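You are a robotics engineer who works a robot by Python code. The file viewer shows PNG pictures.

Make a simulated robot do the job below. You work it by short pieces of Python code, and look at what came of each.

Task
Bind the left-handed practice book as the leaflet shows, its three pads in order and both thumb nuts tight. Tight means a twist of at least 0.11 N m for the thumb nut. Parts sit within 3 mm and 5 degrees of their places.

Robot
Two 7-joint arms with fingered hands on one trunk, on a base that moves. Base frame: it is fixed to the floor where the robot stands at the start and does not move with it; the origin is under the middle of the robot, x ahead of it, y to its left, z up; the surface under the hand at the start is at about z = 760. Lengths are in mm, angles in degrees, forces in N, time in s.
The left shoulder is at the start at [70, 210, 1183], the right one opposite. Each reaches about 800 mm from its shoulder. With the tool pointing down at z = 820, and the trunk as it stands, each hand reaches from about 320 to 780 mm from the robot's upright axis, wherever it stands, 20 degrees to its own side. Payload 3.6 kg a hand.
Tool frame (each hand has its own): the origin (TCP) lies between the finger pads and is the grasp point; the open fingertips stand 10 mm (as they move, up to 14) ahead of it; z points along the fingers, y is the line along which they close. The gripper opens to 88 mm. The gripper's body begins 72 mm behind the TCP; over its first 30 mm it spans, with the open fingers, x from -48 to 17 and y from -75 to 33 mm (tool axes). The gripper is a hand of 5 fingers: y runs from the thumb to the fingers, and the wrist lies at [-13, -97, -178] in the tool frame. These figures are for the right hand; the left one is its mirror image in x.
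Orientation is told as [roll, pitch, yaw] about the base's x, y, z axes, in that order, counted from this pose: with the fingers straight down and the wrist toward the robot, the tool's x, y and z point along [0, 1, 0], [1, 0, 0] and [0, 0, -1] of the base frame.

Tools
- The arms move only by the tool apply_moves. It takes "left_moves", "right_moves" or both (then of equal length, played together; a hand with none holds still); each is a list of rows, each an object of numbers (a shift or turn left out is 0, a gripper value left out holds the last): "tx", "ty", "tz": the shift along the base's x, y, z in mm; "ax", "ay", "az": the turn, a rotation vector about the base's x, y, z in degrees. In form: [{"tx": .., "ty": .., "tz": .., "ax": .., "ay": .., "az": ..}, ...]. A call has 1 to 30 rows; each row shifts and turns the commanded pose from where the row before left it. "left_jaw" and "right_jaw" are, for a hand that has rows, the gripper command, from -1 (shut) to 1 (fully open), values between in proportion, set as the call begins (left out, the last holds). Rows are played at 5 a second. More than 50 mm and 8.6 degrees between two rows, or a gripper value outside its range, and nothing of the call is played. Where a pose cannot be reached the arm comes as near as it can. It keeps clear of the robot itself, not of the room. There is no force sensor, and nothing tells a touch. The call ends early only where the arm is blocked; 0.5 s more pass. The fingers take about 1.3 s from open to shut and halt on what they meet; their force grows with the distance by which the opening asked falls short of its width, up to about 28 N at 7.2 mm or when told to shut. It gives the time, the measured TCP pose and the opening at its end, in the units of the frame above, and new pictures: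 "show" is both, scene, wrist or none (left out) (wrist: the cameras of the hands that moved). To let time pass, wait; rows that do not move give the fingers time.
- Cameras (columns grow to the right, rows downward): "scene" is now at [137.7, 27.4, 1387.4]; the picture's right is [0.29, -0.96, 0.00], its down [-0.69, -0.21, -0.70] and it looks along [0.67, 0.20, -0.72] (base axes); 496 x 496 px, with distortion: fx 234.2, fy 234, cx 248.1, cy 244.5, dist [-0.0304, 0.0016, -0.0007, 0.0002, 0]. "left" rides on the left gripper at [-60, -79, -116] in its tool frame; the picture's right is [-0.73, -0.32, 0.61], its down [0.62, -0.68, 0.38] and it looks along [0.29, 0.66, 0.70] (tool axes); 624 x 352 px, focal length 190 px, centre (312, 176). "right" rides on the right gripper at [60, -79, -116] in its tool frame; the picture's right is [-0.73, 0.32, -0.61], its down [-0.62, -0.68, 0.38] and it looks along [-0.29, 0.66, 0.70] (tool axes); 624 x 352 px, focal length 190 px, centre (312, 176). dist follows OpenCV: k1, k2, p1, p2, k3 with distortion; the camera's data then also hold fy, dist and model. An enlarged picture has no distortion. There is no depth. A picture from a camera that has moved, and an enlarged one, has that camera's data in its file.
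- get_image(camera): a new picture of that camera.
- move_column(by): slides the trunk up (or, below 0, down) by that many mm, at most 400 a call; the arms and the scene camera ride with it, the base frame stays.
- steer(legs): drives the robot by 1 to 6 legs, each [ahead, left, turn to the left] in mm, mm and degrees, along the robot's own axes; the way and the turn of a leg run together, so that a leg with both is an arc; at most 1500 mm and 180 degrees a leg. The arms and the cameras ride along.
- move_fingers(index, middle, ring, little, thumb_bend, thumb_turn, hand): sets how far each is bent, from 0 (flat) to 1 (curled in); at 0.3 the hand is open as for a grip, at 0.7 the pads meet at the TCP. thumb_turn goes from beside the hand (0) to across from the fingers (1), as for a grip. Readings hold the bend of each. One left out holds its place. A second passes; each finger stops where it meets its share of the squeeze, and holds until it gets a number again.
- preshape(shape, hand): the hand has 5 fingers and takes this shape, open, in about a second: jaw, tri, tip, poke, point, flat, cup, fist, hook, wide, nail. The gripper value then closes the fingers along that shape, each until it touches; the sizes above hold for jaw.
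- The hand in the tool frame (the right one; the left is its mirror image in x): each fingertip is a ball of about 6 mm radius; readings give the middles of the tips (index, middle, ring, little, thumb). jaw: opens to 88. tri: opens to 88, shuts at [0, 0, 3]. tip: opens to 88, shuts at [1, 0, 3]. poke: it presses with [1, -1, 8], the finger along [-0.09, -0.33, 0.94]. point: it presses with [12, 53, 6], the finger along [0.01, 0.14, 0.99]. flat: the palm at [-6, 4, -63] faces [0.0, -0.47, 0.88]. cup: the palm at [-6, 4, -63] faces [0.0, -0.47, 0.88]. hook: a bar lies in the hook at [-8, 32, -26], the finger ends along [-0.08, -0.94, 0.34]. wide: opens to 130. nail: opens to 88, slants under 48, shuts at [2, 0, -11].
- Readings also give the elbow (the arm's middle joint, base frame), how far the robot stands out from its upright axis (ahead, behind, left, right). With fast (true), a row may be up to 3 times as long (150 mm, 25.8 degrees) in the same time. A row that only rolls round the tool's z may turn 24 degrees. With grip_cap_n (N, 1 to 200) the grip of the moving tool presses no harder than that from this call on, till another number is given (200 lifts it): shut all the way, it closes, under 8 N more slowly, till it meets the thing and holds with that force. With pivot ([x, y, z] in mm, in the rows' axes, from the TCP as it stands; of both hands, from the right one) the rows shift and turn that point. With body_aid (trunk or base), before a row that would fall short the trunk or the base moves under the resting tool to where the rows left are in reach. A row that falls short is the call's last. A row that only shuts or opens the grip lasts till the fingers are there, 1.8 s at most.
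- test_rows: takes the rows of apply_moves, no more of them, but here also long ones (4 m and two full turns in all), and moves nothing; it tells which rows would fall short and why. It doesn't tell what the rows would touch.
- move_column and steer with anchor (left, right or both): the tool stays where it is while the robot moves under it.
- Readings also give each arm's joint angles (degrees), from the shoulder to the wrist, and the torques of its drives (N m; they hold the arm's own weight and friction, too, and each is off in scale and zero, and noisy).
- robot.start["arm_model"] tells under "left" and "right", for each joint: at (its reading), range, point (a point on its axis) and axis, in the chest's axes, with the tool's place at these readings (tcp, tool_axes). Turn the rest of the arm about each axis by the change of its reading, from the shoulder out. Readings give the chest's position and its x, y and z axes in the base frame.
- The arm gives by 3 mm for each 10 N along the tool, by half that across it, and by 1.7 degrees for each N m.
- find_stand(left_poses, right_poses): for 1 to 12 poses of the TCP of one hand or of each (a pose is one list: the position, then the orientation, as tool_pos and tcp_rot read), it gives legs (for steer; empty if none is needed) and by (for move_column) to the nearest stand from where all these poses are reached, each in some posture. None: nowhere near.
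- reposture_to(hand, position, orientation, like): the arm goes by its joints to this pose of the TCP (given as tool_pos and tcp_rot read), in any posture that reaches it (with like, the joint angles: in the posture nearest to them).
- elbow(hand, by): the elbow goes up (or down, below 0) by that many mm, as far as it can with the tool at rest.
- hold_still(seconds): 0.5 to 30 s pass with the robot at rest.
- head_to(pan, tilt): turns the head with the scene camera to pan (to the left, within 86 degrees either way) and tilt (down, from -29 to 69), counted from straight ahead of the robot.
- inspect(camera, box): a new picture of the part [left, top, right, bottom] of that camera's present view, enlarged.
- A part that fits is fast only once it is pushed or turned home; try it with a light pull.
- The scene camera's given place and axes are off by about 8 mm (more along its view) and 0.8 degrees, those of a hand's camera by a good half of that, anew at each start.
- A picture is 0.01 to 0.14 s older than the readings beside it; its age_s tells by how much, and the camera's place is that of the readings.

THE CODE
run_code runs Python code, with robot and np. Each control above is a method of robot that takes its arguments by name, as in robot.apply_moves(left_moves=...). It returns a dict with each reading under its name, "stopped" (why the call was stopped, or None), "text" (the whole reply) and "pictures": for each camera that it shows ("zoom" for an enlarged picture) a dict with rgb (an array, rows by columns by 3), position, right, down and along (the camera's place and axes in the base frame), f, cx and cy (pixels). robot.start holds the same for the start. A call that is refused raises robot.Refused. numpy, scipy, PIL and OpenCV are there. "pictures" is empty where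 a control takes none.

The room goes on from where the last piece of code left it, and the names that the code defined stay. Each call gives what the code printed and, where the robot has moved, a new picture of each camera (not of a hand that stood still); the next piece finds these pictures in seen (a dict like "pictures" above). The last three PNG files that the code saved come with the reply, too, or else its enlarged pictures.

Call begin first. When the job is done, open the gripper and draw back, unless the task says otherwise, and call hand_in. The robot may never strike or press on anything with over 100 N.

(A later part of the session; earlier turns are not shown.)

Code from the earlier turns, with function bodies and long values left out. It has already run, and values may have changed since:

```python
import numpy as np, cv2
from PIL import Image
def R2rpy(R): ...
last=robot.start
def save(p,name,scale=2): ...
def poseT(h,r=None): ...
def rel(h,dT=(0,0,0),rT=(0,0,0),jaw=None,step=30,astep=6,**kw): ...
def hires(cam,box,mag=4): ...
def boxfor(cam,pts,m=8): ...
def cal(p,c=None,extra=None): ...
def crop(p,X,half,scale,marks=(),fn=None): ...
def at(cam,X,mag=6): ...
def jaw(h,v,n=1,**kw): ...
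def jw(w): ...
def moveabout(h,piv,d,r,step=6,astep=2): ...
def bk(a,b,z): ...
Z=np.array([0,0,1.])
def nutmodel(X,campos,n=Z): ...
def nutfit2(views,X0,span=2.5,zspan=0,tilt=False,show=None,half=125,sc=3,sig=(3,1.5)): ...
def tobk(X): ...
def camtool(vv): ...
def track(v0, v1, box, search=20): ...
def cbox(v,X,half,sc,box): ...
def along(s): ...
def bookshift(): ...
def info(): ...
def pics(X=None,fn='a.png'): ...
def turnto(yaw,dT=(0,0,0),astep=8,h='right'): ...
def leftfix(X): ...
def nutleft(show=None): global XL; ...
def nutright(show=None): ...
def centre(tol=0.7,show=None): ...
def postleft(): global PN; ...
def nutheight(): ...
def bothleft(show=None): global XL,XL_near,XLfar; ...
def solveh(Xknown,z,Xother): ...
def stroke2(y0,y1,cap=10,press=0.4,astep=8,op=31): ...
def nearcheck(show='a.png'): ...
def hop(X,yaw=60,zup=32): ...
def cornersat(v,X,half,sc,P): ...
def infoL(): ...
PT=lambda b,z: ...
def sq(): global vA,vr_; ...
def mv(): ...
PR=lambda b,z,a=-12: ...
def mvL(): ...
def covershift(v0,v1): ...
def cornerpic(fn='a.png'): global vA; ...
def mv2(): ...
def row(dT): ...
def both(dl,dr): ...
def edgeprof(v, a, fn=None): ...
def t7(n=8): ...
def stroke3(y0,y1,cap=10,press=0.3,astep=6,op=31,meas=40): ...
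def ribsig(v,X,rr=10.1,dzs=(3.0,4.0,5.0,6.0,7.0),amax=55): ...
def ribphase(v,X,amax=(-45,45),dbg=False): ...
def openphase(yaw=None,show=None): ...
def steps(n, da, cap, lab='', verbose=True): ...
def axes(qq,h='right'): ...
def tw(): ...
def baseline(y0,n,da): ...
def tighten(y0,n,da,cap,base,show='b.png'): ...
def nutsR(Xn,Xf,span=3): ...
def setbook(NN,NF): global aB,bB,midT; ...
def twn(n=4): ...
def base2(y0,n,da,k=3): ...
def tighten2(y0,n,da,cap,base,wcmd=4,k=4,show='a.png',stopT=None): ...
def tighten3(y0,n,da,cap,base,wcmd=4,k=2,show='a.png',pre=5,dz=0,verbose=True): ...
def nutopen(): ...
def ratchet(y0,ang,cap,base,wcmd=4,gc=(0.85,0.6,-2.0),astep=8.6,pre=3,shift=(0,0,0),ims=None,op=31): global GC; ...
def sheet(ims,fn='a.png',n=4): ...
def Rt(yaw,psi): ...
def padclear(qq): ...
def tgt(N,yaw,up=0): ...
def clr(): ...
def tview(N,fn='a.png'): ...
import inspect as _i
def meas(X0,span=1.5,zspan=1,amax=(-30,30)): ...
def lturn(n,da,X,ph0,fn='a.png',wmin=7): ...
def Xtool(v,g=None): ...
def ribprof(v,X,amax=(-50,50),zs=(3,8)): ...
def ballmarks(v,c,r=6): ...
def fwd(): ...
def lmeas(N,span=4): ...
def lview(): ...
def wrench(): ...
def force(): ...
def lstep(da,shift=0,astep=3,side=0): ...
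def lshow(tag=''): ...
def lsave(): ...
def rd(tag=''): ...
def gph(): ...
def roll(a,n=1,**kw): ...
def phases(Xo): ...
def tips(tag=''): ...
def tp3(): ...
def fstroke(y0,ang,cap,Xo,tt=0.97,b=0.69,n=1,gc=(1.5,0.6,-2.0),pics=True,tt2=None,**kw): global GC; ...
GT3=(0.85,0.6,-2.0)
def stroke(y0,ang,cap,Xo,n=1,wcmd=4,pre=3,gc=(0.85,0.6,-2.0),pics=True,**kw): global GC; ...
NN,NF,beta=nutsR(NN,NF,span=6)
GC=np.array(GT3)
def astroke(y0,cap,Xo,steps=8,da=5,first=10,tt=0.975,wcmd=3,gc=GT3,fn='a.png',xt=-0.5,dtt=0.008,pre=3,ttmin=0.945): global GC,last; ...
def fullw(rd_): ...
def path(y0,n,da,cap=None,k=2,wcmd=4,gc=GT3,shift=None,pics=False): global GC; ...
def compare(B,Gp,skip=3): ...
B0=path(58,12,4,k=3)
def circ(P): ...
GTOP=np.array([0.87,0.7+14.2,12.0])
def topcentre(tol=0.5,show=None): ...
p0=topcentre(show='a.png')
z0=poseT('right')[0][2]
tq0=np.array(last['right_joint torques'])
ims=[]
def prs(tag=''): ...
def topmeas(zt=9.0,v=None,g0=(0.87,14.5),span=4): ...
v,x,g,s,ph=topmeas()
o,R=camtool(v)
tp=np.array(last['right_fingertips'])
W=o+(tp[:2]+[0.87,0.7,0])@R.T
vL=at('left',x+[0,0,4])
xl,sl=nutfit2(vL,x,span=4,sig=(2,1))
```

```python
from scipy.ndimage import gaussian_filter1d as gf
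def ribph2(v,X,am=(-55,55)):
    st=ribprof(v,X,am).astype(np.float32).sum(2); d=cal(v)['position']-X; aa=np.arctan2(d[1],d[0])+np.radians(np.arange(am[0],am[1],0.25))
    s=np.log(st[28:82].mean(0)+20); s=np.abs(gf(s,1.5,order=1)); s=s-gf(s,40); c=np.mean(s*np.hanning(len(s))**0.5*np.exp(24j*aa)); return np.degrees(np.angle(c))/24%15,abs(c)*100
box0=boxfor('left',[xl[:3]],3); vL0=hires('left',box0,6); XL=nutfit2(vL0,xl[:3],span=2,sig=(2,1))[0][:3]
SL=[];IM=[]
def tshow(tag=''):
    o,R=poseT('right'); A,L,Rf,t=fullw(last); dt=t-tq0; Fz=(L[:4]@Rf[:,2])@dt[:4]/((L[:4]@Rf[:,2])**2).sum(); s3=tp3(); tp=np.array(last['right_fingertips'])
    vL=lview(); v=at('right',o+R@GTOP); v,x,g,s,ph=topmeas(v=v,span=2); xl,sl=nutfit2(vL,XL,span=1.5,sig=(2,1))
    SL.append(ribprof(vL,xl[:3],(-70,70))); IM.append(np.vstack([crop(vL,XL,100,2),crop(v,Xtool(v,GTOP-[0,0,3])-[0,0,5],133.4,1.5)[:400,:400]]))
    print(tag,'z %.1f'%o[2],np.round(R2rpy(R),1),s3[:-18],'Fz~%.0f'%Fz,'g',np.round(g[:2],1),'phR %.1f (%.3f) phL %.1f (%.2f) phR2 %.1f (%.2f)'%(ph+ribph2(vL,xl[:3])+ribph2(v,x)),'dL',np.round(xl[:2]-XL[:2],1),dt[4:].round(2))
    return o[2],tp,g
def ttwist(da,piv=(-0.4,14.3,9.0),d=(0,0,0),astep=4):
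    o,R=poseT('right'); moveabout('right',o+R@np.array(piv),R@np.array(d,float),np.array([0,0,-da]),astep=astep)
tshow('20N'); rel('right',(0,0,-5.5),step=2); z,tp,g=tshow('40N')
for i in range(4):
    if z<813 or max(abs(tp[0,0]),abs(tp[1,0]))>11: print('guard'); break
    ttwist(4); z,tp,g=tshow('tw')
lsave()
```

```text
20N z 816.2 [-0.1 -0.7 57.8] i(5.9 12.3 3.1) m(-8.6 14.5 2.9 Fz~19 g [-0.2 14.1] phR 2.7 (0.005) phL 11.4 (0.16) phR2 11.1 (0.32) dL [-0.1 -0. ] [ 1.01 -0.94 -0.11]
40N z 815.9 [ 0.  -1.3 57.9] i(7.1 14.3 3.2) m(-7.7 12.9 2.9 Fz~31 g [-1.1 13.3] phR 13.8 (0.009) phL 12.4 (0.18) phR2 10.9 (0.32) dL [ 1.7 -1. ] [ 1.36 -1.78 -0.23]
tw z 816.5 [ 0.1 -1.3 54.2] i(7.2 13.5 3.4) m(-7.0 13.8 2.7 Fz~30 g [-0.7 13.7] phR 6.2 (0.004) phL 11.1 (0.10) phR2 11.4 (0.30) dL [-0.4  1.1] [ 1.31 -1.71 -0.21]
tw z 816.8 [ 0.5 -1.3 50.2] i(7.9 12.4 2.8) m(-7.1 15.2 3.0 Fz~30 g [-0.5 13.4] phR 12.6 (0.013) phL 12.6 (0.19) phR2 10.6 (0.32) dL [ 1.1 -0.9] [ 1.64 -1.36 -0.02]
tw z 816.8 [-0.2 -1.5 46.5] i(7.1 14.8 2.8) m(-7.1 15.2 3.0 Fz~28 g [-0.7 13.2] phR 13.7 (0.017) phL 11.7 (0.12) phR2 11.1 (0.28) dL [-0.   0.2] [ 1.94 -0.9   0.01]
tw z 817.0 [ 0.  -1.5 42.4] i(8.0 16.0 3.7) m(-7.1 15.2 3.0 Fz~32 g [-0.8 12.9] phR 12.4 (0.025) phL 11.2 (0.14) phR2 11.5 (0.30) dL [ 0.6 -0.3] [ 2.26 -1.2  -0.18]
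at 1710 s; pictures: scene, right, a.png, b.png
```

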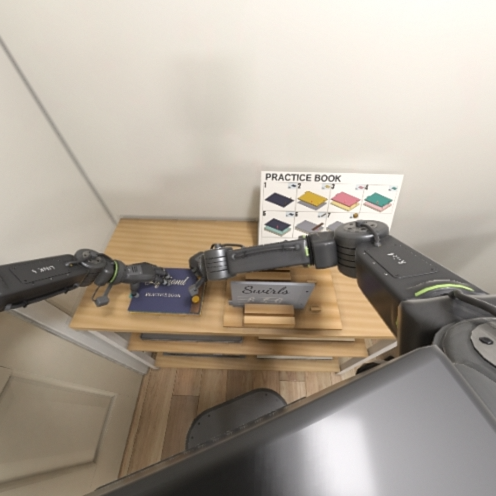

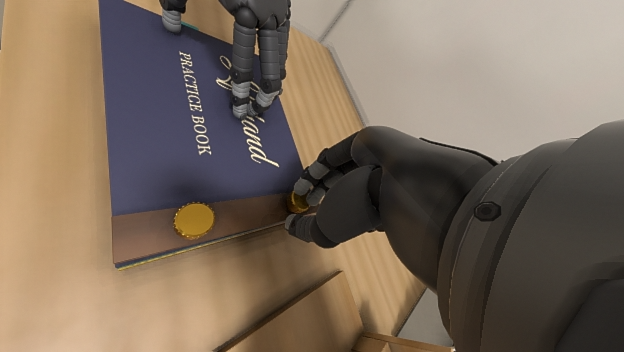

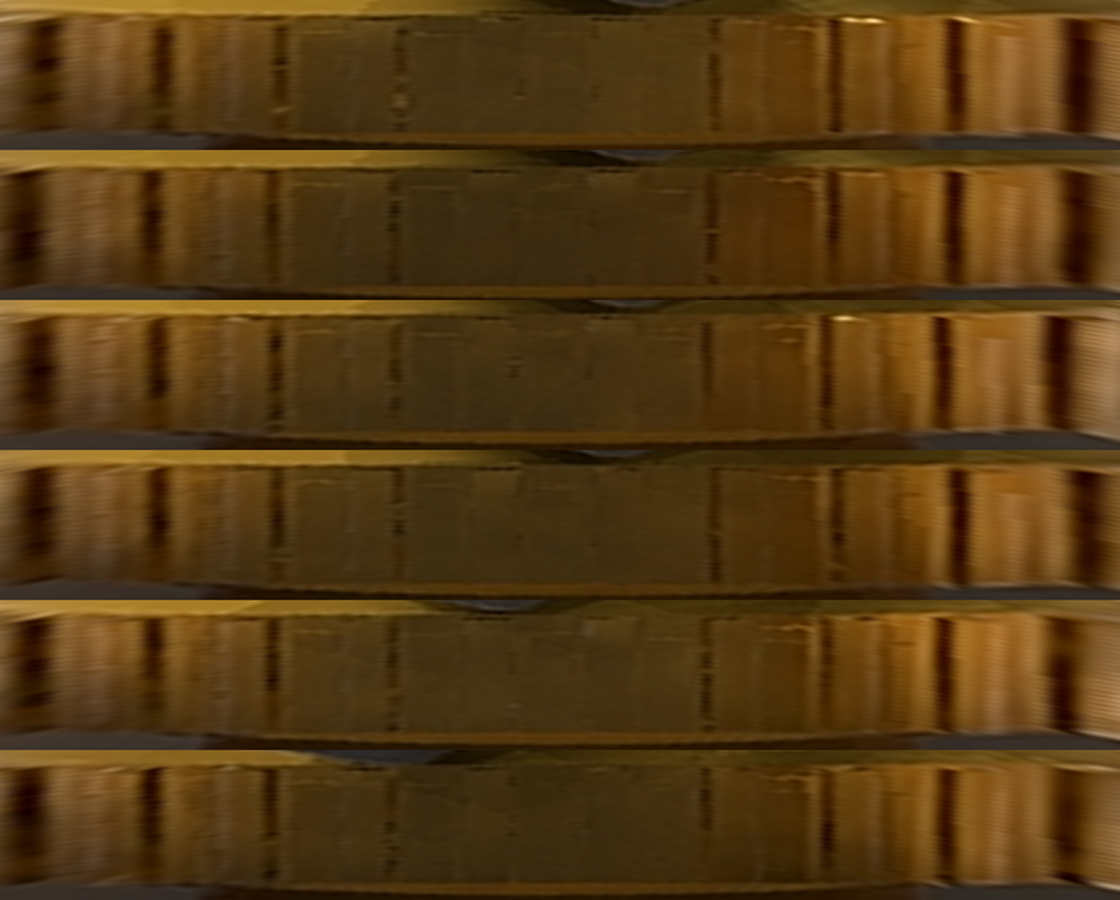

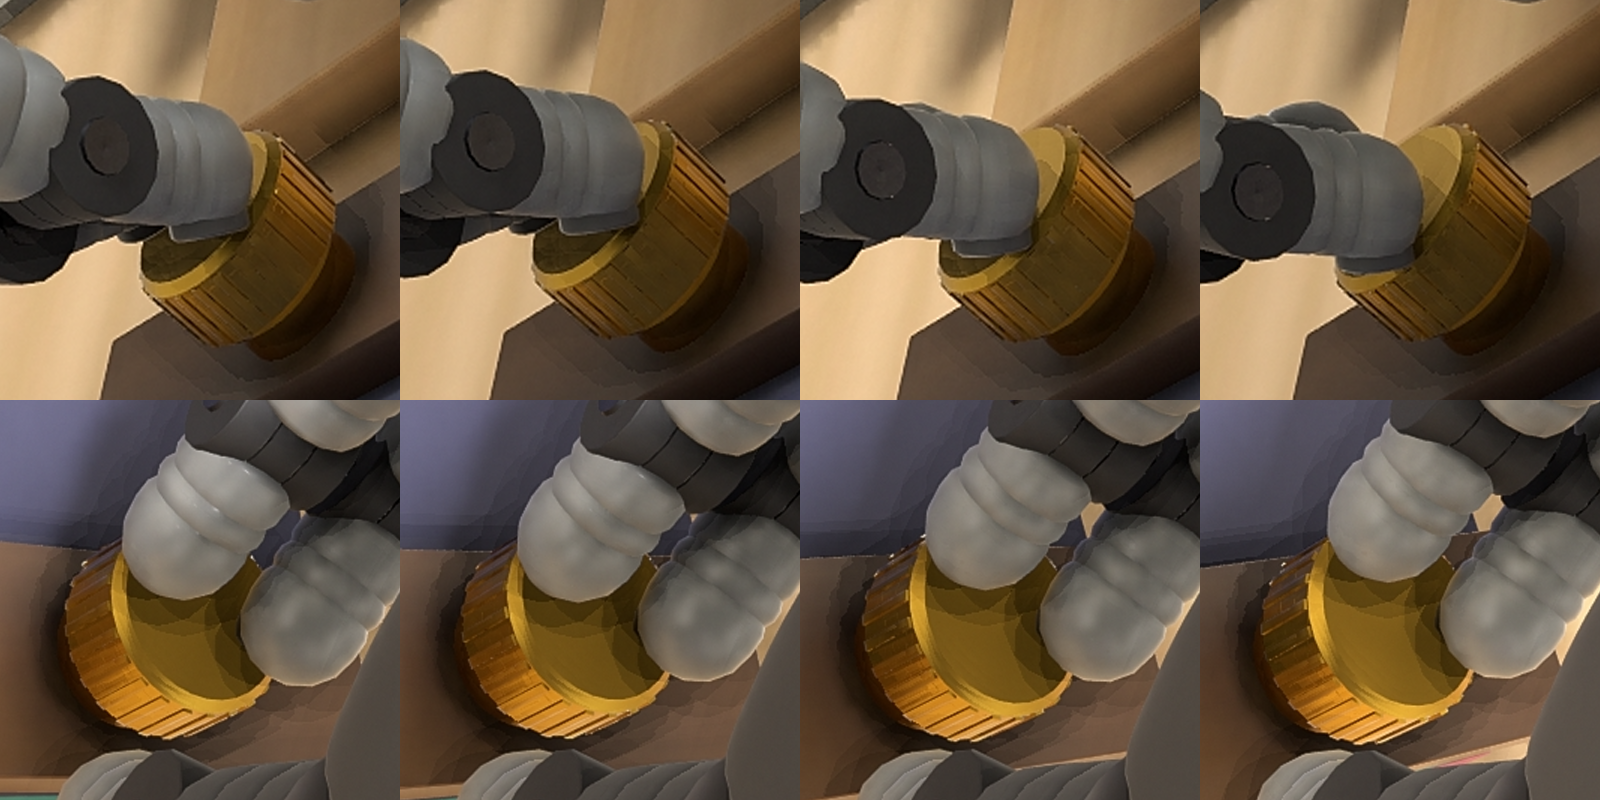

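```python
def drag(axis,steps):
    out=[]
    for d in steps:
        o,R=poseT('right'); rel('right',R[:,axis]*d*[1,1,0],step=2); r1=np.array(last['right_joint torques']); rel('right',(0,0,0)); A,L,Rf,t=fullw(last); t=(t+r1)/2; dt=t-tq0
        Mx=np.stack([L@Rf[:,0],L@Rf[:,1],L@Rf[:,2]],1)+np.stack([A@np.cross(Rf@np.array([0,.014,.009]),Rf[:,k]) for k in range(3)],1)
        wgt=np.array([1/1.2,1/1.2,1/0.7,1/0.7,1/.15,1/.15,1/.1]); F=np.linalg.lstsq(Mx*wgt[:,None],dt*wgt,rcond=None)[0]
        o,R=poseT('right'); v,x,g,s,ph=topmeas(span=3); tp=np.array(last['right_fingertips'])
        print('d %.1f'%d,'tcp',np.round(o,1),'F',np.round(F,1),'dt',np.round(dt,1),tp3()[:-19],'nut in tool',np.round(g[:2],1),'world',np.round(x[:2],1),'ph %.1f'%ribph2(v,x)[0]); IM.append(crop(v,Xtool(v,GTOP-[0,0,3])-[0,0,5],150,1.3)); out.append(F)
        if o[2]<813 or max(np.linalg.norm(tp[0,:2]-g[:2]),np.linalg.norm(tp[1,:2]-g[:2]))>10.2: print('guard'); break
    return out
IM=[]; drag(1,[-1.5]*4); sheet(IM,'c.png')
```

```text
d -1.5 tcp [721.2 122.5 817.2] F [ 0.5 -3.3 28.9] dt [-15.9   2.2 -11.3  -3.8   2.4  -1.8  -0.3] i(8.3 14.3 4.8) m(-7.5 15.5 3. nut in tool [-0.5 12.8] world [732.2 131.8] ph 12.1
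d -1.5 tcp [721.1 122.4 817. ] F [ 1.1 -6.6 29.7] dt [-17.3   1.9 -12.5  -3.6   3.   -1.9  -0.3] i(8.2 15.1 3.6) m(-7.0 13.4 4. nut in tool [-0.5 13. ] world [732.3 131.9] ph 13.3
d -1.5 tcp [720.1 122.  816.5] F [ 1.  -8.  29.5] dt [-18.2   2.2 -13.1  -3.1   3.1  -2.   -0.4] i(7.1 15.8 3.6) m(-8.2 13.4 2. nut in tool [-1.2 13.8] world [732.2 131.7] ph 12.2
d -1.5 tcp [720.6 121.9 816.2] F [  1.1 -10.   28.6] dt [-18.7   1.9 -13.5  -2.7   3.3  -2.   -0.5] i(8.1 15.5 3.1) m(-7.0 13.8 2. nut in tool [-0.8 13.6] world [733.4 132.6] ph 13.5
at 1720 s; pictures: scene, c.png
```

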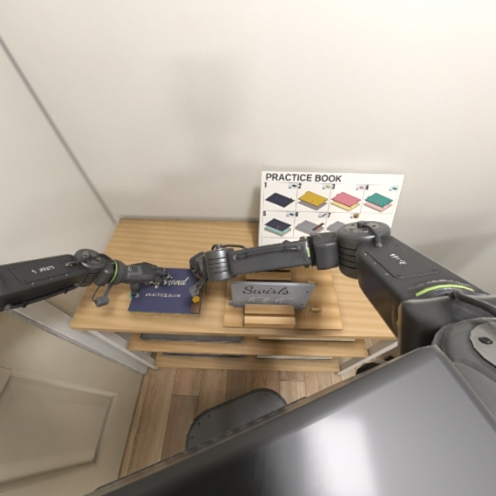

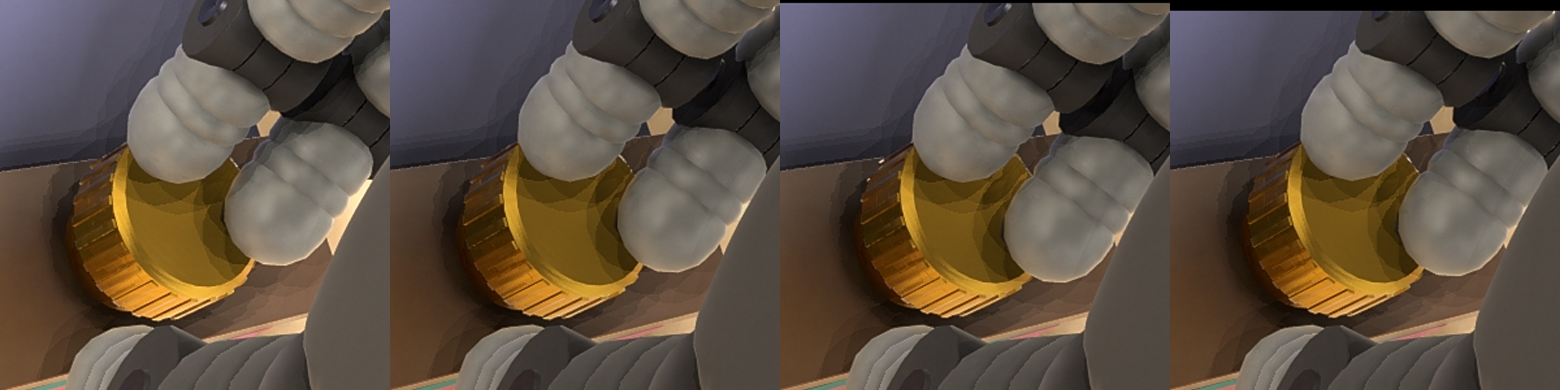

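```python
IM=[]; drag(1,[-2]*4); sheet(IM,'a.png')
```

```text
d -2.0 tcp [719.9 120.1 818. ] F [  2.9 -10.8  26.7] dt [-17.9   1.2 -12.9  -2.    3.6  -1.7  -0.2] i(7.6 17.0 3.8) m(-6.3 15.9 4. nut in tool [ 0.2 14.8] world [731.6 131.9] ph 11.8
d -2.0 tcp [716.3 117.  816.7] F [  1.3 -10.6  26.2] dt [-17.8   2.6 -12.6  -2.4   3.3  -1.9  -0.3] i(8.2 16.6 2.6) m(-8.7 9.1 3. nut in tool [-3.8 13.7] world [729.1 124.7] ph 2.3
guard
at 1725 s; pictures: scene, right, a.png
```

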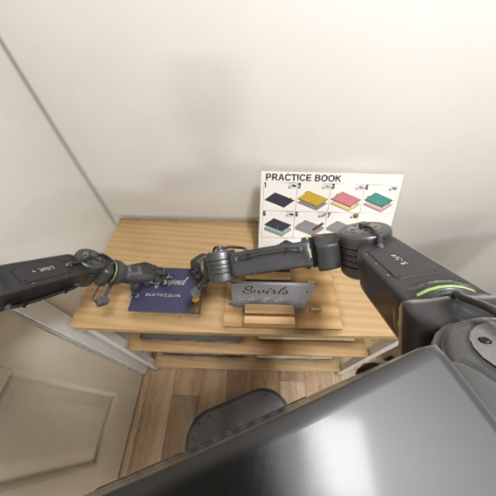

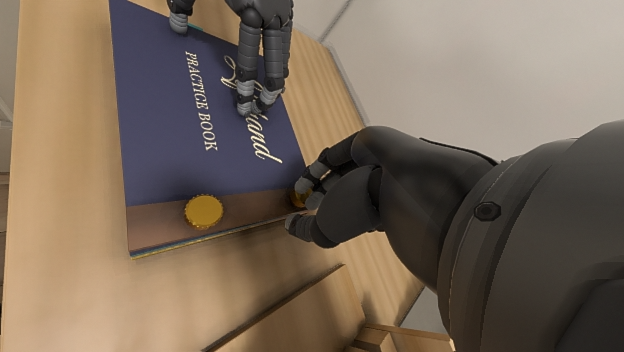

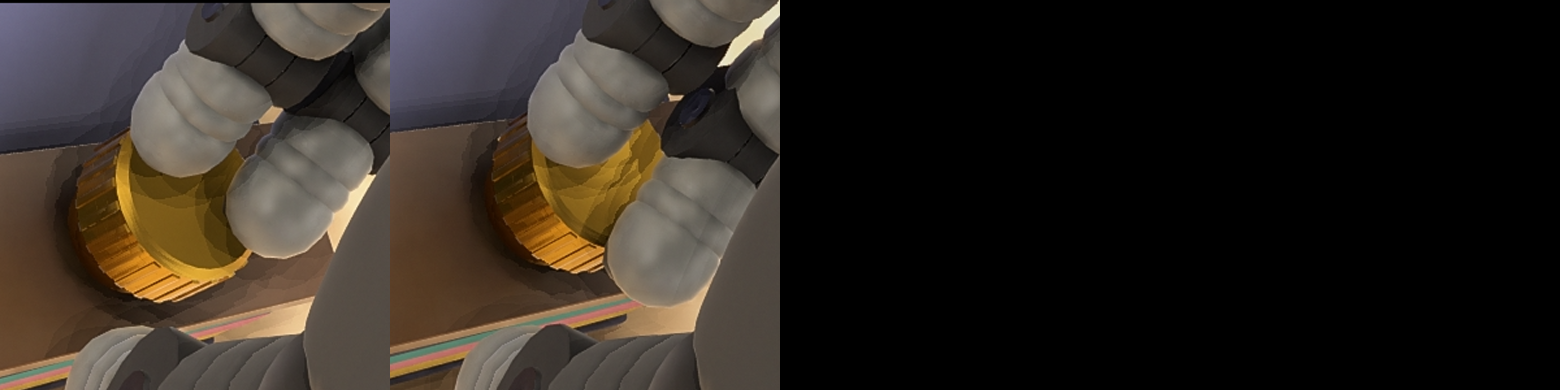

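```python
o,R=poseT('right'); rel('right',R[:,1]*5*[1,1,0]+Z*9,step=2.5); rel('right',Z*12,step=3); info(); print(tp3())
rel('right',Z*12,step=6); turnto(55); jaw('right',jw(31),n=3,grip_cap_n=16)
NN,NF,beta=nutsR(NN,NF,span=6)
save(robot.get_image(camera='left')['pictures']['left'],'b.png',2)
```

```text
tcp [718.4 115.5 824.8] [ 0.   0.  42.2] w 16.4 q [ 55.  30. -91.  96.  23. -56.  65.] tq [12.55, 0.5, 4.86, 2.33, -0.3, 0.19, 0.15] el [ 644. -236. 1087.]
i(7.8 14.2 4.3) m(-6.4 13.9 3.1) t(-0.6 -15.3 1.8)
[652.  134.5 807.3] 0.64 [12.91  0.06]
[732.3 132.9 807.3] 0.71 [13.35  0.05]
beta -1.14 len 80.4 rel phases [np.float64(14.0), np.float64(14.5)]
at 1735 s; pictures: scene, right, b.png
```

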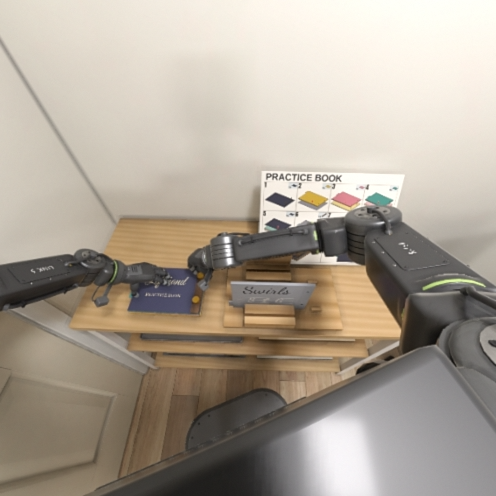

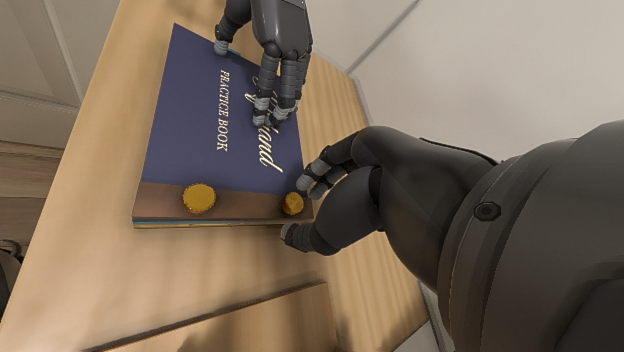

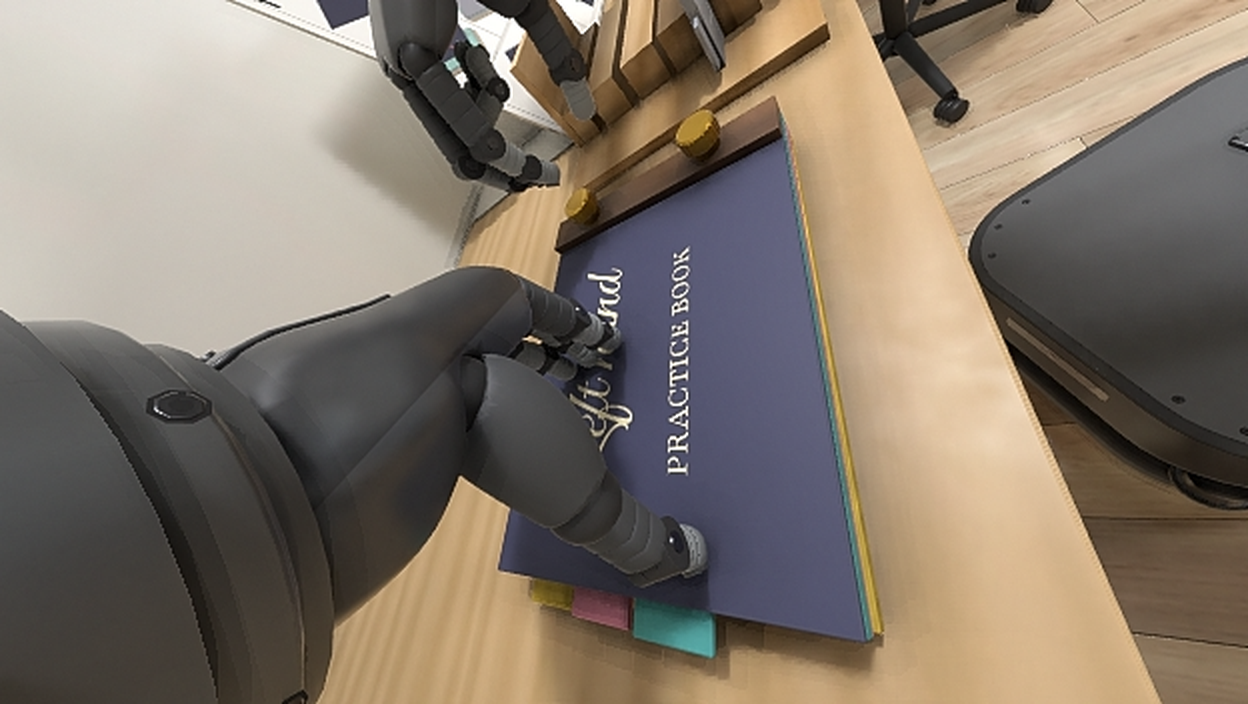

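```python
def slow(N,y0,n,da,cap,gc=GT3,wcmd=4,shift=None,k=1,B=None,xg=(-6.5,6.5),verbose=True):
    global GC,last
    GC=np.array(gc,float); turnto(y0)
    for j in range(3):
        g,R,s,p0=nutopen()
        if s<0.55 or np.linalg.norm(g-GC)>7: print('lost nut',g,s); return None
        if np.linalg.norm(g-GC)<0.9 or j==2: break
        rel('right',R@(g-GC))
    bL=boxfor('left',[N],3); v0=hires('left',bL,6); X0=nutfit2(v0,N,span=4,sig=(2,1))[0][:3]; bR=boxfor('right',[poseT('right')[0]],3)
    def lv(): w=dict(v0); w['rgb']=hires('left',bL,6)['rgb']; return w
    Lg=[(dict(last),v0,hires('right',bR,6))]; ok=True
    jaw('right',jw(wcmd),n=3,grip_cap_n=cap)
    for i in range(n):
        d=np.zeros(3) if shift is None or i>=len(shift) else poseT('right')[1]@np.array(shift[i],float)
        rel('right',d,(0,0,-da),astep=8.6); Lg.append((dict(last),lv(),hires('right',bR,6))); th=last['right_fingertips'][4]
        if th[1]>-8 or th[0]>xg[1] or th[0]<xg[0]: print('guard',th); ok=False; break
    jaw('right',jw(31),n=2); Lg.append((dict(last),lv(),hires('right',bR,6)))
    sv=last; pl=pr=None; tl=tr=0; SL=[]; im=[]; X=X0; Ts=[]
    for i,(rd_,vl,vr) in enumerate(Lg):
        last=rd_; o,R=camtool(vr); x,s=nutfit2(vr,o+R@GC,span=2.5,zspan=0); xl,sl=nutfit2(vl,X,span=1.5,sig=(2,1)); X=xl[:3]
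        a,aa=ribph2(vl,X,(-45,45)); b,bb=ribph2(vr,x[:3],(-55,10))
        if i: tl-=(a-pl+11)%15-11; tr-=(b-pr+11)%15-11
        pl,pr=a,b; A,L,Rf,t=fullw(rd_); yaw=R2rpy(R)[2]; tb=np.array([np.interp(yaw,[10,30,54],[-0.43,-0.35,-0.23]),np.interp(yaw,[10,42,54],[0.04,0.16,0.28]),0.043])
        f=np.linalg.solve(np.stack([L[4:]@Rf[:,0],L[4:]@Rf[:,1],A[4:]@Rf[:,2]],1),t[4:]-tb); Ts.append(f[2])
        if verbose: print('%3.0f L %5.1f (%.2f) R %5.1f (%.2f) F %4.1f %4.1f T %5.2f'%(yaw,tl,aa,tr,bb,*f),tp3(),'g',np.round(((x[:3]-o)@R)[:2],1),'dL',np.round(X[:2]-X0[:2],1))
        SL.append(ribprof(vl,X,(-70,70))[20:90]); im.append(crop(vr,o,150,1.3))
    last=sv; Image.fromarray(cv2.resize(np.vstack(SL),None,fx=1.8,fy=0.9,interpolation=cv2.INTER_CUBIC)).save('a.png'); sheet([cv2.resize(a,None,fx=0.66,fy=0.66) for a in im],'b.png',6)
    g1,R,s,p1=nutopen(); print('open phase %.1f > %.1f'%(p0,p1),'turned L %.1f R %.1f'%(tl,tr),'meanT %.3f'%np.mean(Ts[4:-1] or [0]),np.round(g1-GC,1),'%.2f'%s)
    return (tl,tr) if ok and s>0.55 else None
GC=np.array(GT3); hop(NF,yaw=60,zup=0)
r=slow(NF,60,14,4,19)
```

```text
hop [ 0.1 -1.8  9.2] 0.58
guard [11.2, 2.3, -3.2]
 60 L   0.0 (0.14) R   0.0 (0.13) F  0.6 -0.6 T  0.02 i(8.3 20.6 2.6) m(-7.2 21.5 3.0) t(0.1 -22.1 2.9) g [1.4 0.5] dL [-0.  0.]
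 56 L  -2.0 (0.37) R  -0.2 (0.15) F -0.3  1.0 T  0.01 i(8.1 9.8 3.5) m(-7.7 11.7 3.3) t(-0.5 -14.1 1.4) g [0.6 0.2] dL [ 0.9 -0.1]
 52 L   0.7 (0.33) R  -0.5 (0.20) F -0.7 -0.2 T  0.15 i(8.1 9.8 3.5) m(-7.7 11.7 3.3) t(-0.5 -14.1 1.4) g [0.6 0.2] dL [0.4 0.5]
 48 L   7.1 (0.18) R  -1.4 (0.33) F -0.9  0.1 T  0.10 i(8.4 10.1 2.7) m(-7.8 11.0 1.7) t(-1.6 -12.5 1.5) g [1.5 0.5] dL [-0.  -0.1]
 44 L   3.4 (0.17) R  -1.8 (0.38) F -0.2  0.6 T  0.13 i(8.7 10.0 4.2) m(-8.4 10.8 3.2) t(-1.6 -13.4 2.4) g [1.  0.5] dL [0.1 0.4]
 40 L   3.6 (0.15) R  -0.9 (0.31) F -1.3 -0.5 T  0.14 i(7.4 9.6 3.2) m(-8.4 10.8 3.2) t(-1.6 -13.4 2.4) g [0.6 0.7] dL [0.1 0.4]
 36 L   5.4 (0.15) R  -1.4 (0.34) F -1.1  0.6 T  0.18 i(7.5 9.9 3.7) m(-8.4 10.8 3.2) t(-1.6 -13.4 2.4) g [0.6 0.8] dL [ 0.2 -0.5]
 32 L   1.7 (0.15) R  -2.3 (0.03) F -6.5 -7.5 T  0.03 i(9.2 4.8 3.3) m(-9.3 7.9 3.4) t(11.2 2.3 -3.2) g [-0.9  2.2] dL [-0.3 -0.3]
 32 L   1.5 (0.09) R  -2.3 (0.37) F  0.1  0.3 T  0.04 i(7.4 20.9 3.9) m(-7.4 22.0 3.2) t(-1.0 -22.9 2.0) g [1.2 0.3] dL [-0.4  1.2]
open phase 13.9 > 13.4 turned L 1.5 R -2.3 meanT 0.120 [0.1 0.1 0.8] 0.69
at 1756 s; pictures: scene, right, a.png, b.png
```

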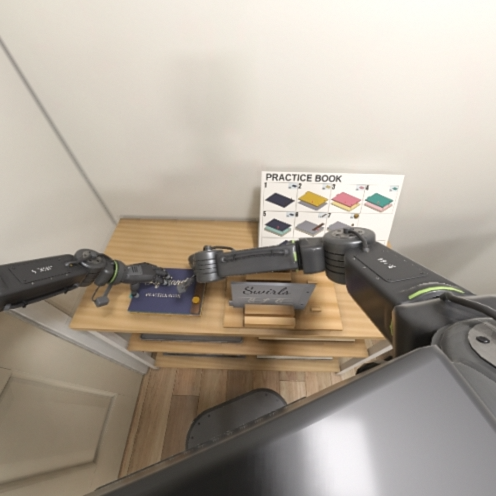

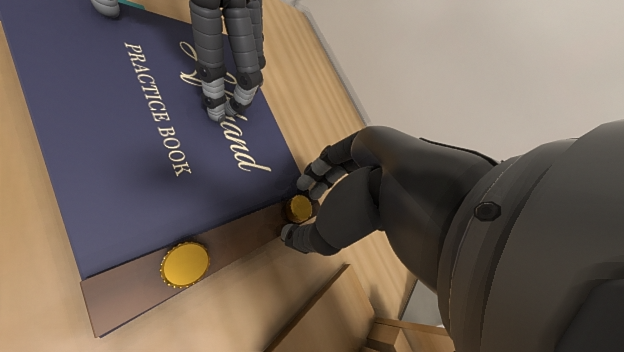

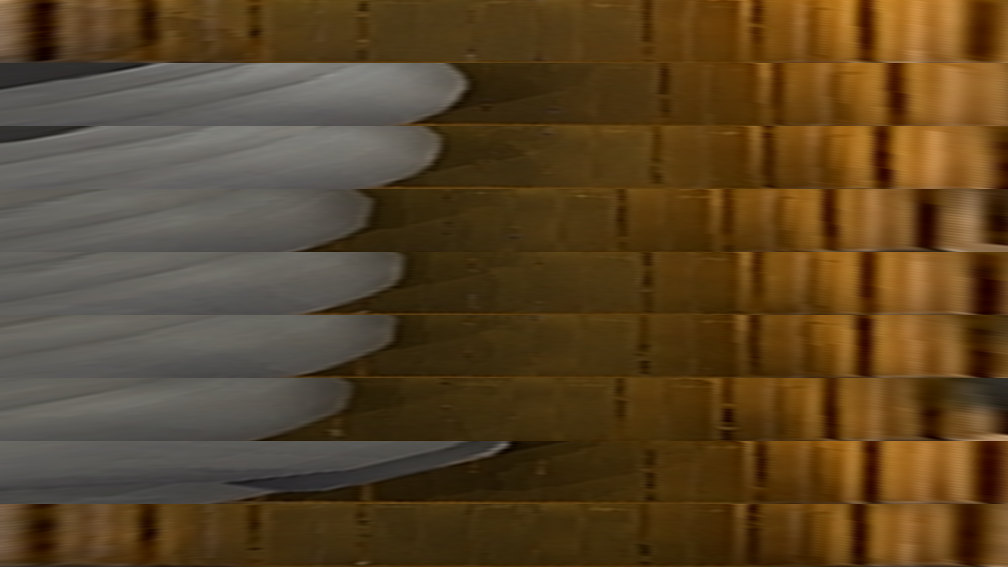

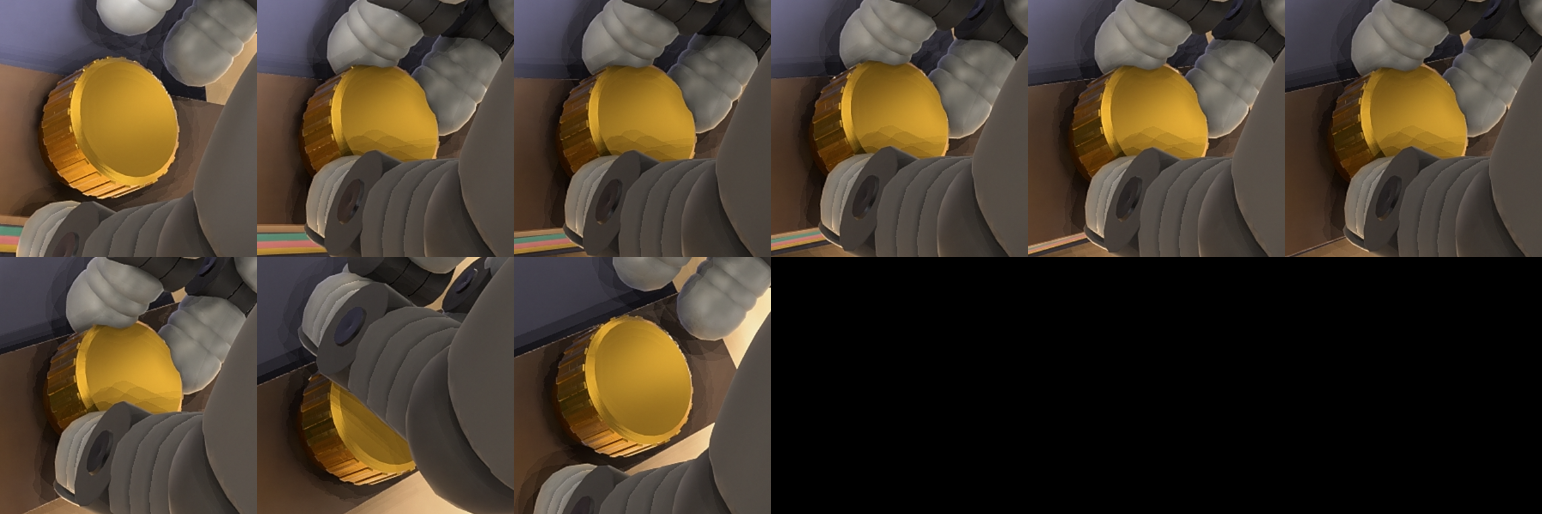

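```python
def twread(rd_,Bf):
    A,L,Rf,t=fullw(rd_); yaw=R2rpy(poseT('right',rd_)[1])[2]
    return np.linalg.solve(np.stack([L[4:]@Rf[:,0],L[4:]@Rf[:,1],A[4:]@Rf[:,2]],1),t[4:]-Bf(yaw))
def mkbase(Bs):
    ys=np.array([R2rpy(poseT('right',r)[1])[2] for b in Bs for r in b]); ts=np.array([r['right_joint torques'][4:] for b in Bs for r in b])
    P=[np.polyfit(ys,ts[:,0],1),np.polyfit(ys,ts[:,1],1),np.polyfit(ys,ts[:,2],0)]; return lambda y: np.array([np.polyval(p,y) for p in P])
BF=mkbase(B0); print(BF(54),BF(10))
def online(y0,nmax,da,cap,Bf,wind=24,gc=GT3,wcmd=4,k=3,kend=8,ymin=-5,verbose=True,fn='a.png'):
    global GC
    GC=np.array(gc,float); turnto(y0)
    for j in range(3):
        g,R,s,p0=nutopen()
        if s<0.55 or np.linalg.norm(g-GC)>7: print('lost nut',g,s); return None
        if np.linalg.norm(g-GC)<0.9 or j==2: break
        rel('right',R@(g-GC))
    bR=boxfor('right',[poseT('right')[0]],3); im=[]
    def ph():
        v=hires('right',bR,6); o,R=camtool(v); x,s=nutfit2(v,o+R@GC,span=2,zspan=0); im.append(cv2.resize(crop(v,o,150,1.3),None,fx=0.66,fy=0.66)); return ribph2(v,x[:3],(-55,10))+(((x[:3]-o)@R)[:2],)
    jaw('right',jw(wcmd),n=3,grip_cap_n=cap); pr=ph()[0]; tot=0; ok=True; Ts=[]; hand=0
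    for i in range(nmax):
        rel('right',(0,0,0),(0,0,-da),astep=8.6); hand+=da; fs=[twread(last,Bf)]
        for j in range(k-1): rel('right',(0,0,0)); fs.append(twread(last,Bf))
        th=last['right_fingertips'][4]
        if th[1]>-8 or abs(th[0])>6.5: print('  thumb off at',hand,th); ok=False; break
        b,bb,g=ph(); tot-=(b-pr+11)%15-11; pr=b; f=np.mean(fs,0); Ts.append(f[2])
        if verbose: print('  hand %2d nut %5.1f (%.2f) F %4.1f %4.1f T %5.3f'%(hand,tot,bb,*f),tp3(),np.round(g,1))
        if hand-tot>=wind-da/2 or y0-hand-da<ymin: break
    Te=np.nan
    if ok and kend:
        for j in range(kend): rel('right',(0,0,0)); fs.append(twread(last,Bf))
        Te=np.mean(fs,0)[2]; th=last['right_fingertips'][4]; print('  end twist %.3f +- %.3f'%(Te,np.std(np.array(fs)[:,2])/np.sqrt(len(fs)-1)),'F',np.round(np.mean(fs,0)[:2],1),th)
    jaw('right',jw(31),n=2); g1,R,s,p1=nutopen(); d=(p0-p1-tot+7.5)%15-7.5+tot; sheet(im,fn,6)
    print('cap %g: hand %d, nut turned %.1f (tracked %.1f)'%(cap,hand,d,tot),'T',np.round(Ts,2),np.round(g1-GC,1),'%.2f'%s,'ph %.1f'%p1)
    return (d,Te,ok) if s>0.55 else None
r=online(58,12,4,23,BF,wind=24,wcmd=3)
```

```text
[-0.239  0.234  0.043] [-0.436  0.014  0.043]
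  hand  4 nut  -1.9 (0.27) F  4.3 -2.6 T 0.029 i(4.3 11.3 4.4) m(-4.7 10.2 3.6) t(0.9 -14.6 2.4) [ 2.6 -1. ]
  hand  8 nut  -1.7 (0.14) F  4.8  0.2 T 0.039 i(5.0 11.9 4.6) m(-9.5 7.0 1.9) t(0.2 -13.0 2.3) [4.3 0.6]
  hand 12 nut  -1.6 (0.28) F  2.6  1.6 T 0.001 i(4.6 11.4 4.0) m(-9.5 7.0 1.9) t(-2.3 -13.5 1.9) [3.3 0.1]
  hand 16 nut  -2.9 (0.37) F  2.8  0.1 T 0.049 i(4.6 11.4 4.0) m(-8.8 8.7 2.1) t(-2.8 -11.7 1.1) [2.9 0.1]
  hand 20 nut  -2.2 (0.58) F  4.6 -1.2 T -0.041 i(10.5 8.7 2.7) m(-8.2 7.5 2.3) t(-1.9 -13.2 1.1) [ 2.8 -0.6]
  end twist 0.051 +- 0.021 F [ 5.2 -0.7] [-0.5, -13.4, 1.8]
cap 23: hand 20, nut turned 2.5 (tracked -2.2) T [ 0.03  0.04  0.    0.05 -0.04] [ 1.5 -0.8  1.1] 0.72 ph 11.0
at 1780 s; pictures: scene, right, a.png
```

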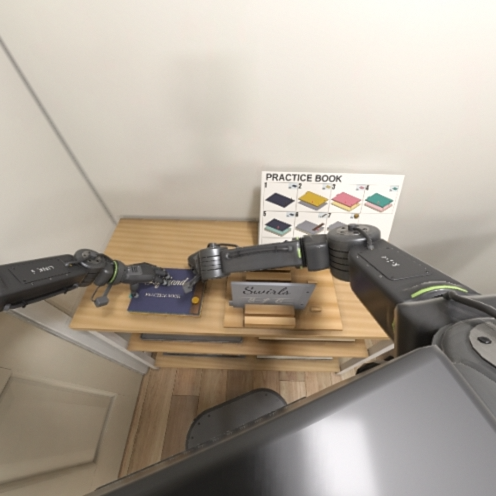

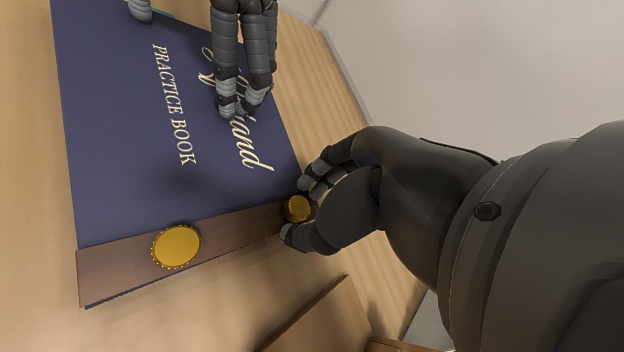

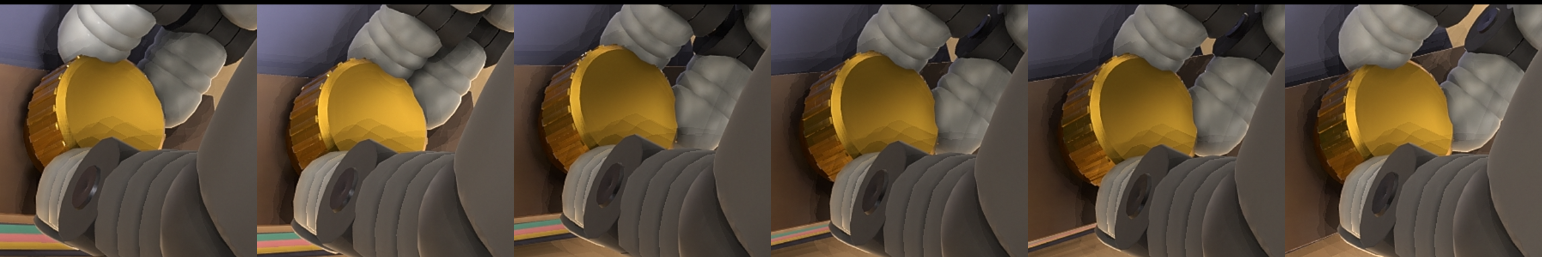

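```python
for y0,cap in ((60,19),(52,18),(44,18)):
    r=online(y0,13,4,cap,BF,wind=26,k=2,kend=8,fn='b.png')
    if r is None: break
```

```text
hand  4 nut  -0.0 (0.24) F  2.0 -0.4 T -0.046 i(7.4 9.9 3.1) m(-7.5 11.3 3.1) t(-0.6 -13.9 1.5) [0.3 0.3]
  hand  8 nut   0.3 (0.19) F -0.5 -0.7 T 0.056 i(7.4 9.9 3.1) m(-7.5 11.3 3.1) t(-0.2 -14.6 1.8) [0.2 0.7]
  hand 12 nut  -0.3 (0.27) F  0.0  0.8 T 0.086 i(7.4 9.9 3.1) m(-9.3 9.8 2.0) t(0.4 -13.2 2.7) [0.8 1.4]
  hand 16 nut  -0.3 (0.40) F  1.6  0.0 T 0.144 i(10.5 9.9 2.9) m(-6.8 11.0 2.6) t(1.6 -12.7 2.3) [2.4 1.2]
  hand 20 nut   6.2 (0.36) F  0.2 -1.3 T 0.150 i(6.0 10.7 4.5) m(-6.8 11.0 2.6) t(0.9 -12.9 1.8) [0.2 0.7]
  hand 24 nut   9.7 (0.41) F -0.6 -0.2 T 0.130 i(6.0 10.7 4.5) m(-6.8 11.0 2.6) t(0.9 -12.9 1.8) [0.3 0.6]
  hand 28 nut  12.5 (0.27) F  4.8  0.7 T 0.157 i(10.6 10.7 3.3) m(-8.5 9.0 1.7) t(0.1 -13.3 1.7) [2.5 1.5]
  hand 32 nut  13.1 (0.37) F  3.2  0.1 T 0.104 i(8.2 10.9 2.5) m(-8.5 9.0 1.7) t(-0.3 -13.0 2.4) [2.  1.4]
  hand 36 nut  14.8 (0.32) F  3.9 -1.1 T 0.143 i(7.5 11.9 3.6) m(-6.0 9.3 2.9) t(-0.3 -13.0 2.4) [3.7 0.7]
  hand 40 nut  15.7 (0.18) F  5.9 -2.0 T 0.072 i(7.5 11.9 3.6) m(-7.4 9.5 2.9) t(-0.7 -12.7 1.7) [3.4 0.6]
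  end twist 0.085 +- 0.015 F [ 5.4 -2.4] [0.7, -12.7, 1.6]
cap 19: hand 40, nut turned 15.9 (tracked 15.7) T [-0.05  0.06  0.09  0.14  0.15  0.13  0.16  0.1   0.14  0.07] [ 0.7  0.1 -1.3] 0.70 ph 10.2
  hand  4 nut   0.4 (0.68) F -0.9  1.1 T 0.058 i(8.5 8.1 2.2) m(-8.0 10.9 3.0) t(0.0 -12.7 1.7) [-0.9  0.9]
  hand  8 nut   0.9 (0.61) F -1.5  1.5 T 0.037 i(7.7 7.7 2.4) m(-9.7 11.2 3.3) t(-0.6 -13.1 1.9) [-1.7  0.8]
  hand 12 nut   0.1 (0.29) F -4.6  2.0 T 0.064 i(6.8 8.6 3.0) m(-9.7 11.2 3.3) t(-0.6 -13.1 1.9) [-2.2  0.6]
  hand 16 nut   0.8 (0.28) F -5.6  0.5 T 0.129 i(6.8 8.6 3.0) m(-9.7 11.2 3.3) t(-1.4 -12.8 2.0) [-2.5  0.6]
  hand 20 nut   2.4 (0.33) F -6.0 -0.5 T 0.169 i(6.8 8.6 3.0) m(-9.9 11.1 4.4) t(-1.4 -12.8 2.0) [-2.7  0.7]
  hand 24 nut   3.8 (0.35) F -0.1 -0.5 T 0.114 i(7.6 8.7 4.1) m(-7.7 10.8 3.2) t(-0.7 -14.2 2.2) [-1.   0.4]
  thumb off at 28 [9.5, 1.6, -1.3]
cap 18: hand 28, nut turned 5.6 (tracked 3.8) T [0.06 0.04 0.06 0.13 0.17 0.11] [-1.4 -4.9  0.2] 0.57 ph 5.2
  hand  4 nut   1.9 (0.55) F -1.1 -0.4 T 0.006 i(8.4 11.1 3.7) m(-7.1 11.9 3.4) t(0.1 -13.2 2.4) [-0.3  0.6]
  hand  8 nut  -0.1 (0.56) F -2.1 -0.6 T 0.069 i(6.8 9.5 2.5) m(-8.2 11.8 3.6) t(-0.1 -13.1 1.8) [-0.6  0.8]
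  hand 12 nut   1.3 (0.38) F -1.5  0.3 T 0.047 i(6.8 9.5 2.5) m(-8.2 11.8 3.6) t(-0.1 -13.1 1.8) [-0.5  0.6]
  hand 16 nut   0.4 (0.29) F -2.5 -1.9 T 0.162 i(6.8 9.5 2.5) m(-8.2 11.8 3.6) t(-1.0 -12.4 2.7) [-0.2  1.1]
  hand 20 nut   0.7 (0.53) F -2.4 -0.9 T 0.179 i(6.8 9.5 2.5) m(-8.2 13.0 3.0) t(-0.5 -11.8 2.1) [-0.4  1.2]
  thumb off at 24 [9.6, 3.3, -3.3]
cap 18: hand 24, nut turned -0.0 (tracked 0.7) T [0.01 0.07 0.05 0.16 0.18] [-0.5 -0.2 -0.1] 0.70 ph 5.0
at 1851 s; pictures: scene, right, b.png
```

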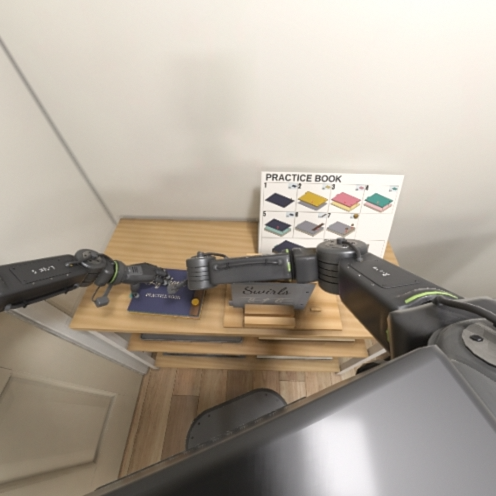

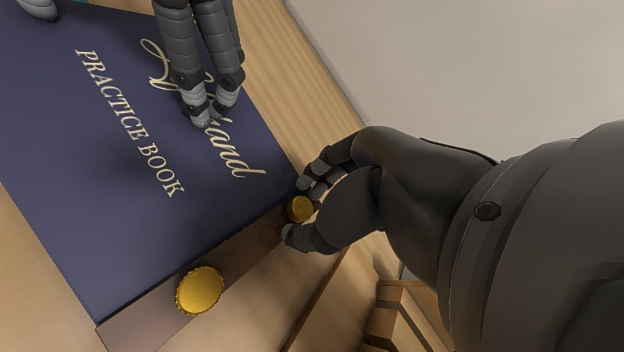

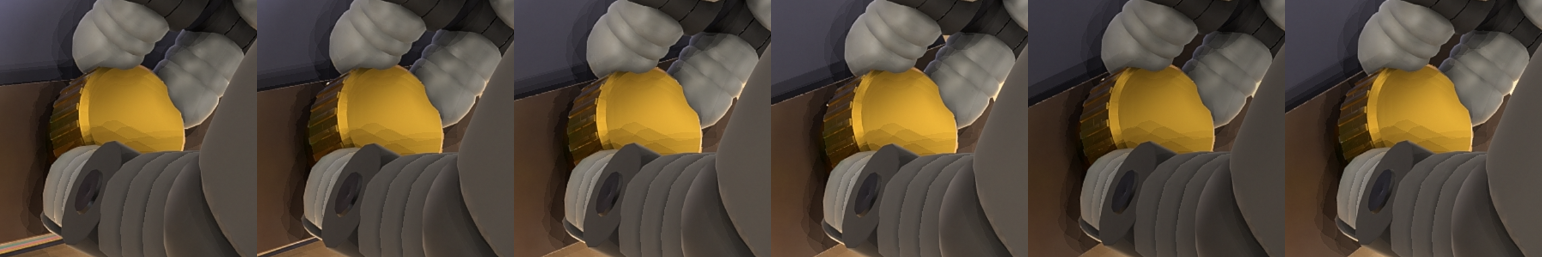

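```python
rel('right',(0,0,34),step=10); turnto(55)
NN,NF,beta=nutsR(NN+[-2,-2,0],NF+[-2,-2,0],span=7); setbook(NN.copy(),NF.copy())
save(robot.get_image(camera='left')['pictures']['left'],'c.png',2.2); infoL()
o,R=poseT('left'); W=o+np.array(last['left_fingertips'])@R.T; print(np.round(W,1)); print([np.round(tobk(w),1) for w in W])
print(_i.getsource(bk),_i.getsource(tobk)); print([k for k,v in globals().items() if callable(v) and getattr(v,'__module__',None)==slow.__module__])
```

```text
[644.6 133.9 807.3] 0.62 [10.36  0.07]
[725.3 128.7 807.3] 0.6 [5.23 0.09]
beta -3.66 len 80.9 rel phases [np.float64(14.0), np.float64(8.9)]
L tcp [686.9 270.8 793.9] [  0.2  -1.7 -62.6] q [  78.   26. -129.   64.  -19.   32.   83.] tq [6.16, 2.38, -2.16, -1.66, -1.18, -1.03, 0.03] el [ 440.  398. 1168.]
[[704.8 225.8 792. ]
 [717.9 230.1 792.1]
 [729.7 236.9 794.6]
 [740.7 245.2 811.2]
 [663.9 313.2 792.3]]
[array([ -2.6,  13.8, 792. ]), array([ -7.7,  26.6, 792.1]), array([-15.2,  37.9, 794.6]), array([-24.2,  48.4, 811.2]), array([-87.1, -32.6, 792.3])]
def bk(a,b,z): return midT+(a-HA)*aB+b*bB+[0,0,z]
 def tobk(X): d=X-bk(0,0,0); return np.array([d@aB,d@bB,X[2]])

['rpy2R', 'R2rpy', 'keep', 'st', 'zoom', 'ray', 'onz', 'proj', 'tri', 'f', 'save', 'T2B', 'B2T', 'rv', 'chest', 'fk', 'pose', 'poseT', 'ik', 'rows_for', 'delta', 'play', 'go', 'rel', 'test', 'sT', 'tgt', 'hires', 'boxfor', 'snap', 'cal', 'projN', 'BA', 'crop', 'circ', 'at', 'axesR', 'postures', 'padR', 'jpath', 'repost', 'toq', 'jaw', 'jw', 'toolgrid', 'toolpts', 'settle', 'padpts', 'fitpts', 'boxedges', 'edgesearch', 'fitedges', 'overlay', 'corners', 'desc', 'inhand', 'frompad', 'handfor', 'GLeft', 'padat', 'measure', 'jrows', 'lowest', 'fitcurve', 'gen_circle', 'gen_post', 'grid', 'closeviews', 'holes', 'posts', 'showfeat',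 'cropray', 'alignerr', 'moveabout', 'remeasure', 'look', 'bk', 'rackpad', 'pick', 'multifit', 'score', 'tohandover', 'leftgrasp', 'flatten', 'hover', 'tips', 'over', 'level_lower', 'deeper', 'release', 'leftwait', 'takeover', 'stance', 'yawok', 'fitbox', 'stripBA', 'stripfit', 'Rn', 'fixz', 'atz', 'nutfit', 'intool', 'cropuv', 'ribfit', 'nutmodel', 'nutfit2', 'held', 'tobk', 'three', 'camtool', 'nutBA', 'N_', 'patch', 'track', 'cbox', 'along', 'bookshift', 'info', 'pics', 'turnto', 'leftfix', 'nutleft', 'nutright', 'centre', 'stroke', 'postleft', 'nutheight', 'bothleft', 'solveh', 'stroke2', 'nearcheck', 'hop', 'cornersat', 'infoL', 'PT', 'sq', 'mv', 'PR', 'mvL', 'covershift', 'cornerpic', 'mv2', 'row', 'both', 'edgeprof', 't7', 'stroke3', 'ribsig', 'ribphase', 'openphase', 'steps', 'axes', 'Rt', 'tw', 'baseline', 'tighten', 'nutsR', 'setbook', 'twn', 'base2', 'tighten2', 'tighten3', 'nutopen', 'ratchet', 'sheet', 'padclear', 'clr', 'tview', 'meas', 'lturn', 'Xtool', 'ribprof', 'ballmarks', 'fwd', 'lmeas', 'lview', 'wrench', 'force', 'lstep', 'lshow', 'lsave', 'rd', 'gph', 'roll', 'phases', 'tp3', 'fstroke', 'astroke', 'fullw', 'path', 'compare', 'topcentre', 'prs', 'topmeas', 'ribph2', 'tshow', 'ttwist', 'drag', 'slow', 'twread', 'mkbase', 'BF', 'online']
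at 1858 s; pictures: scene, right, c.png
```

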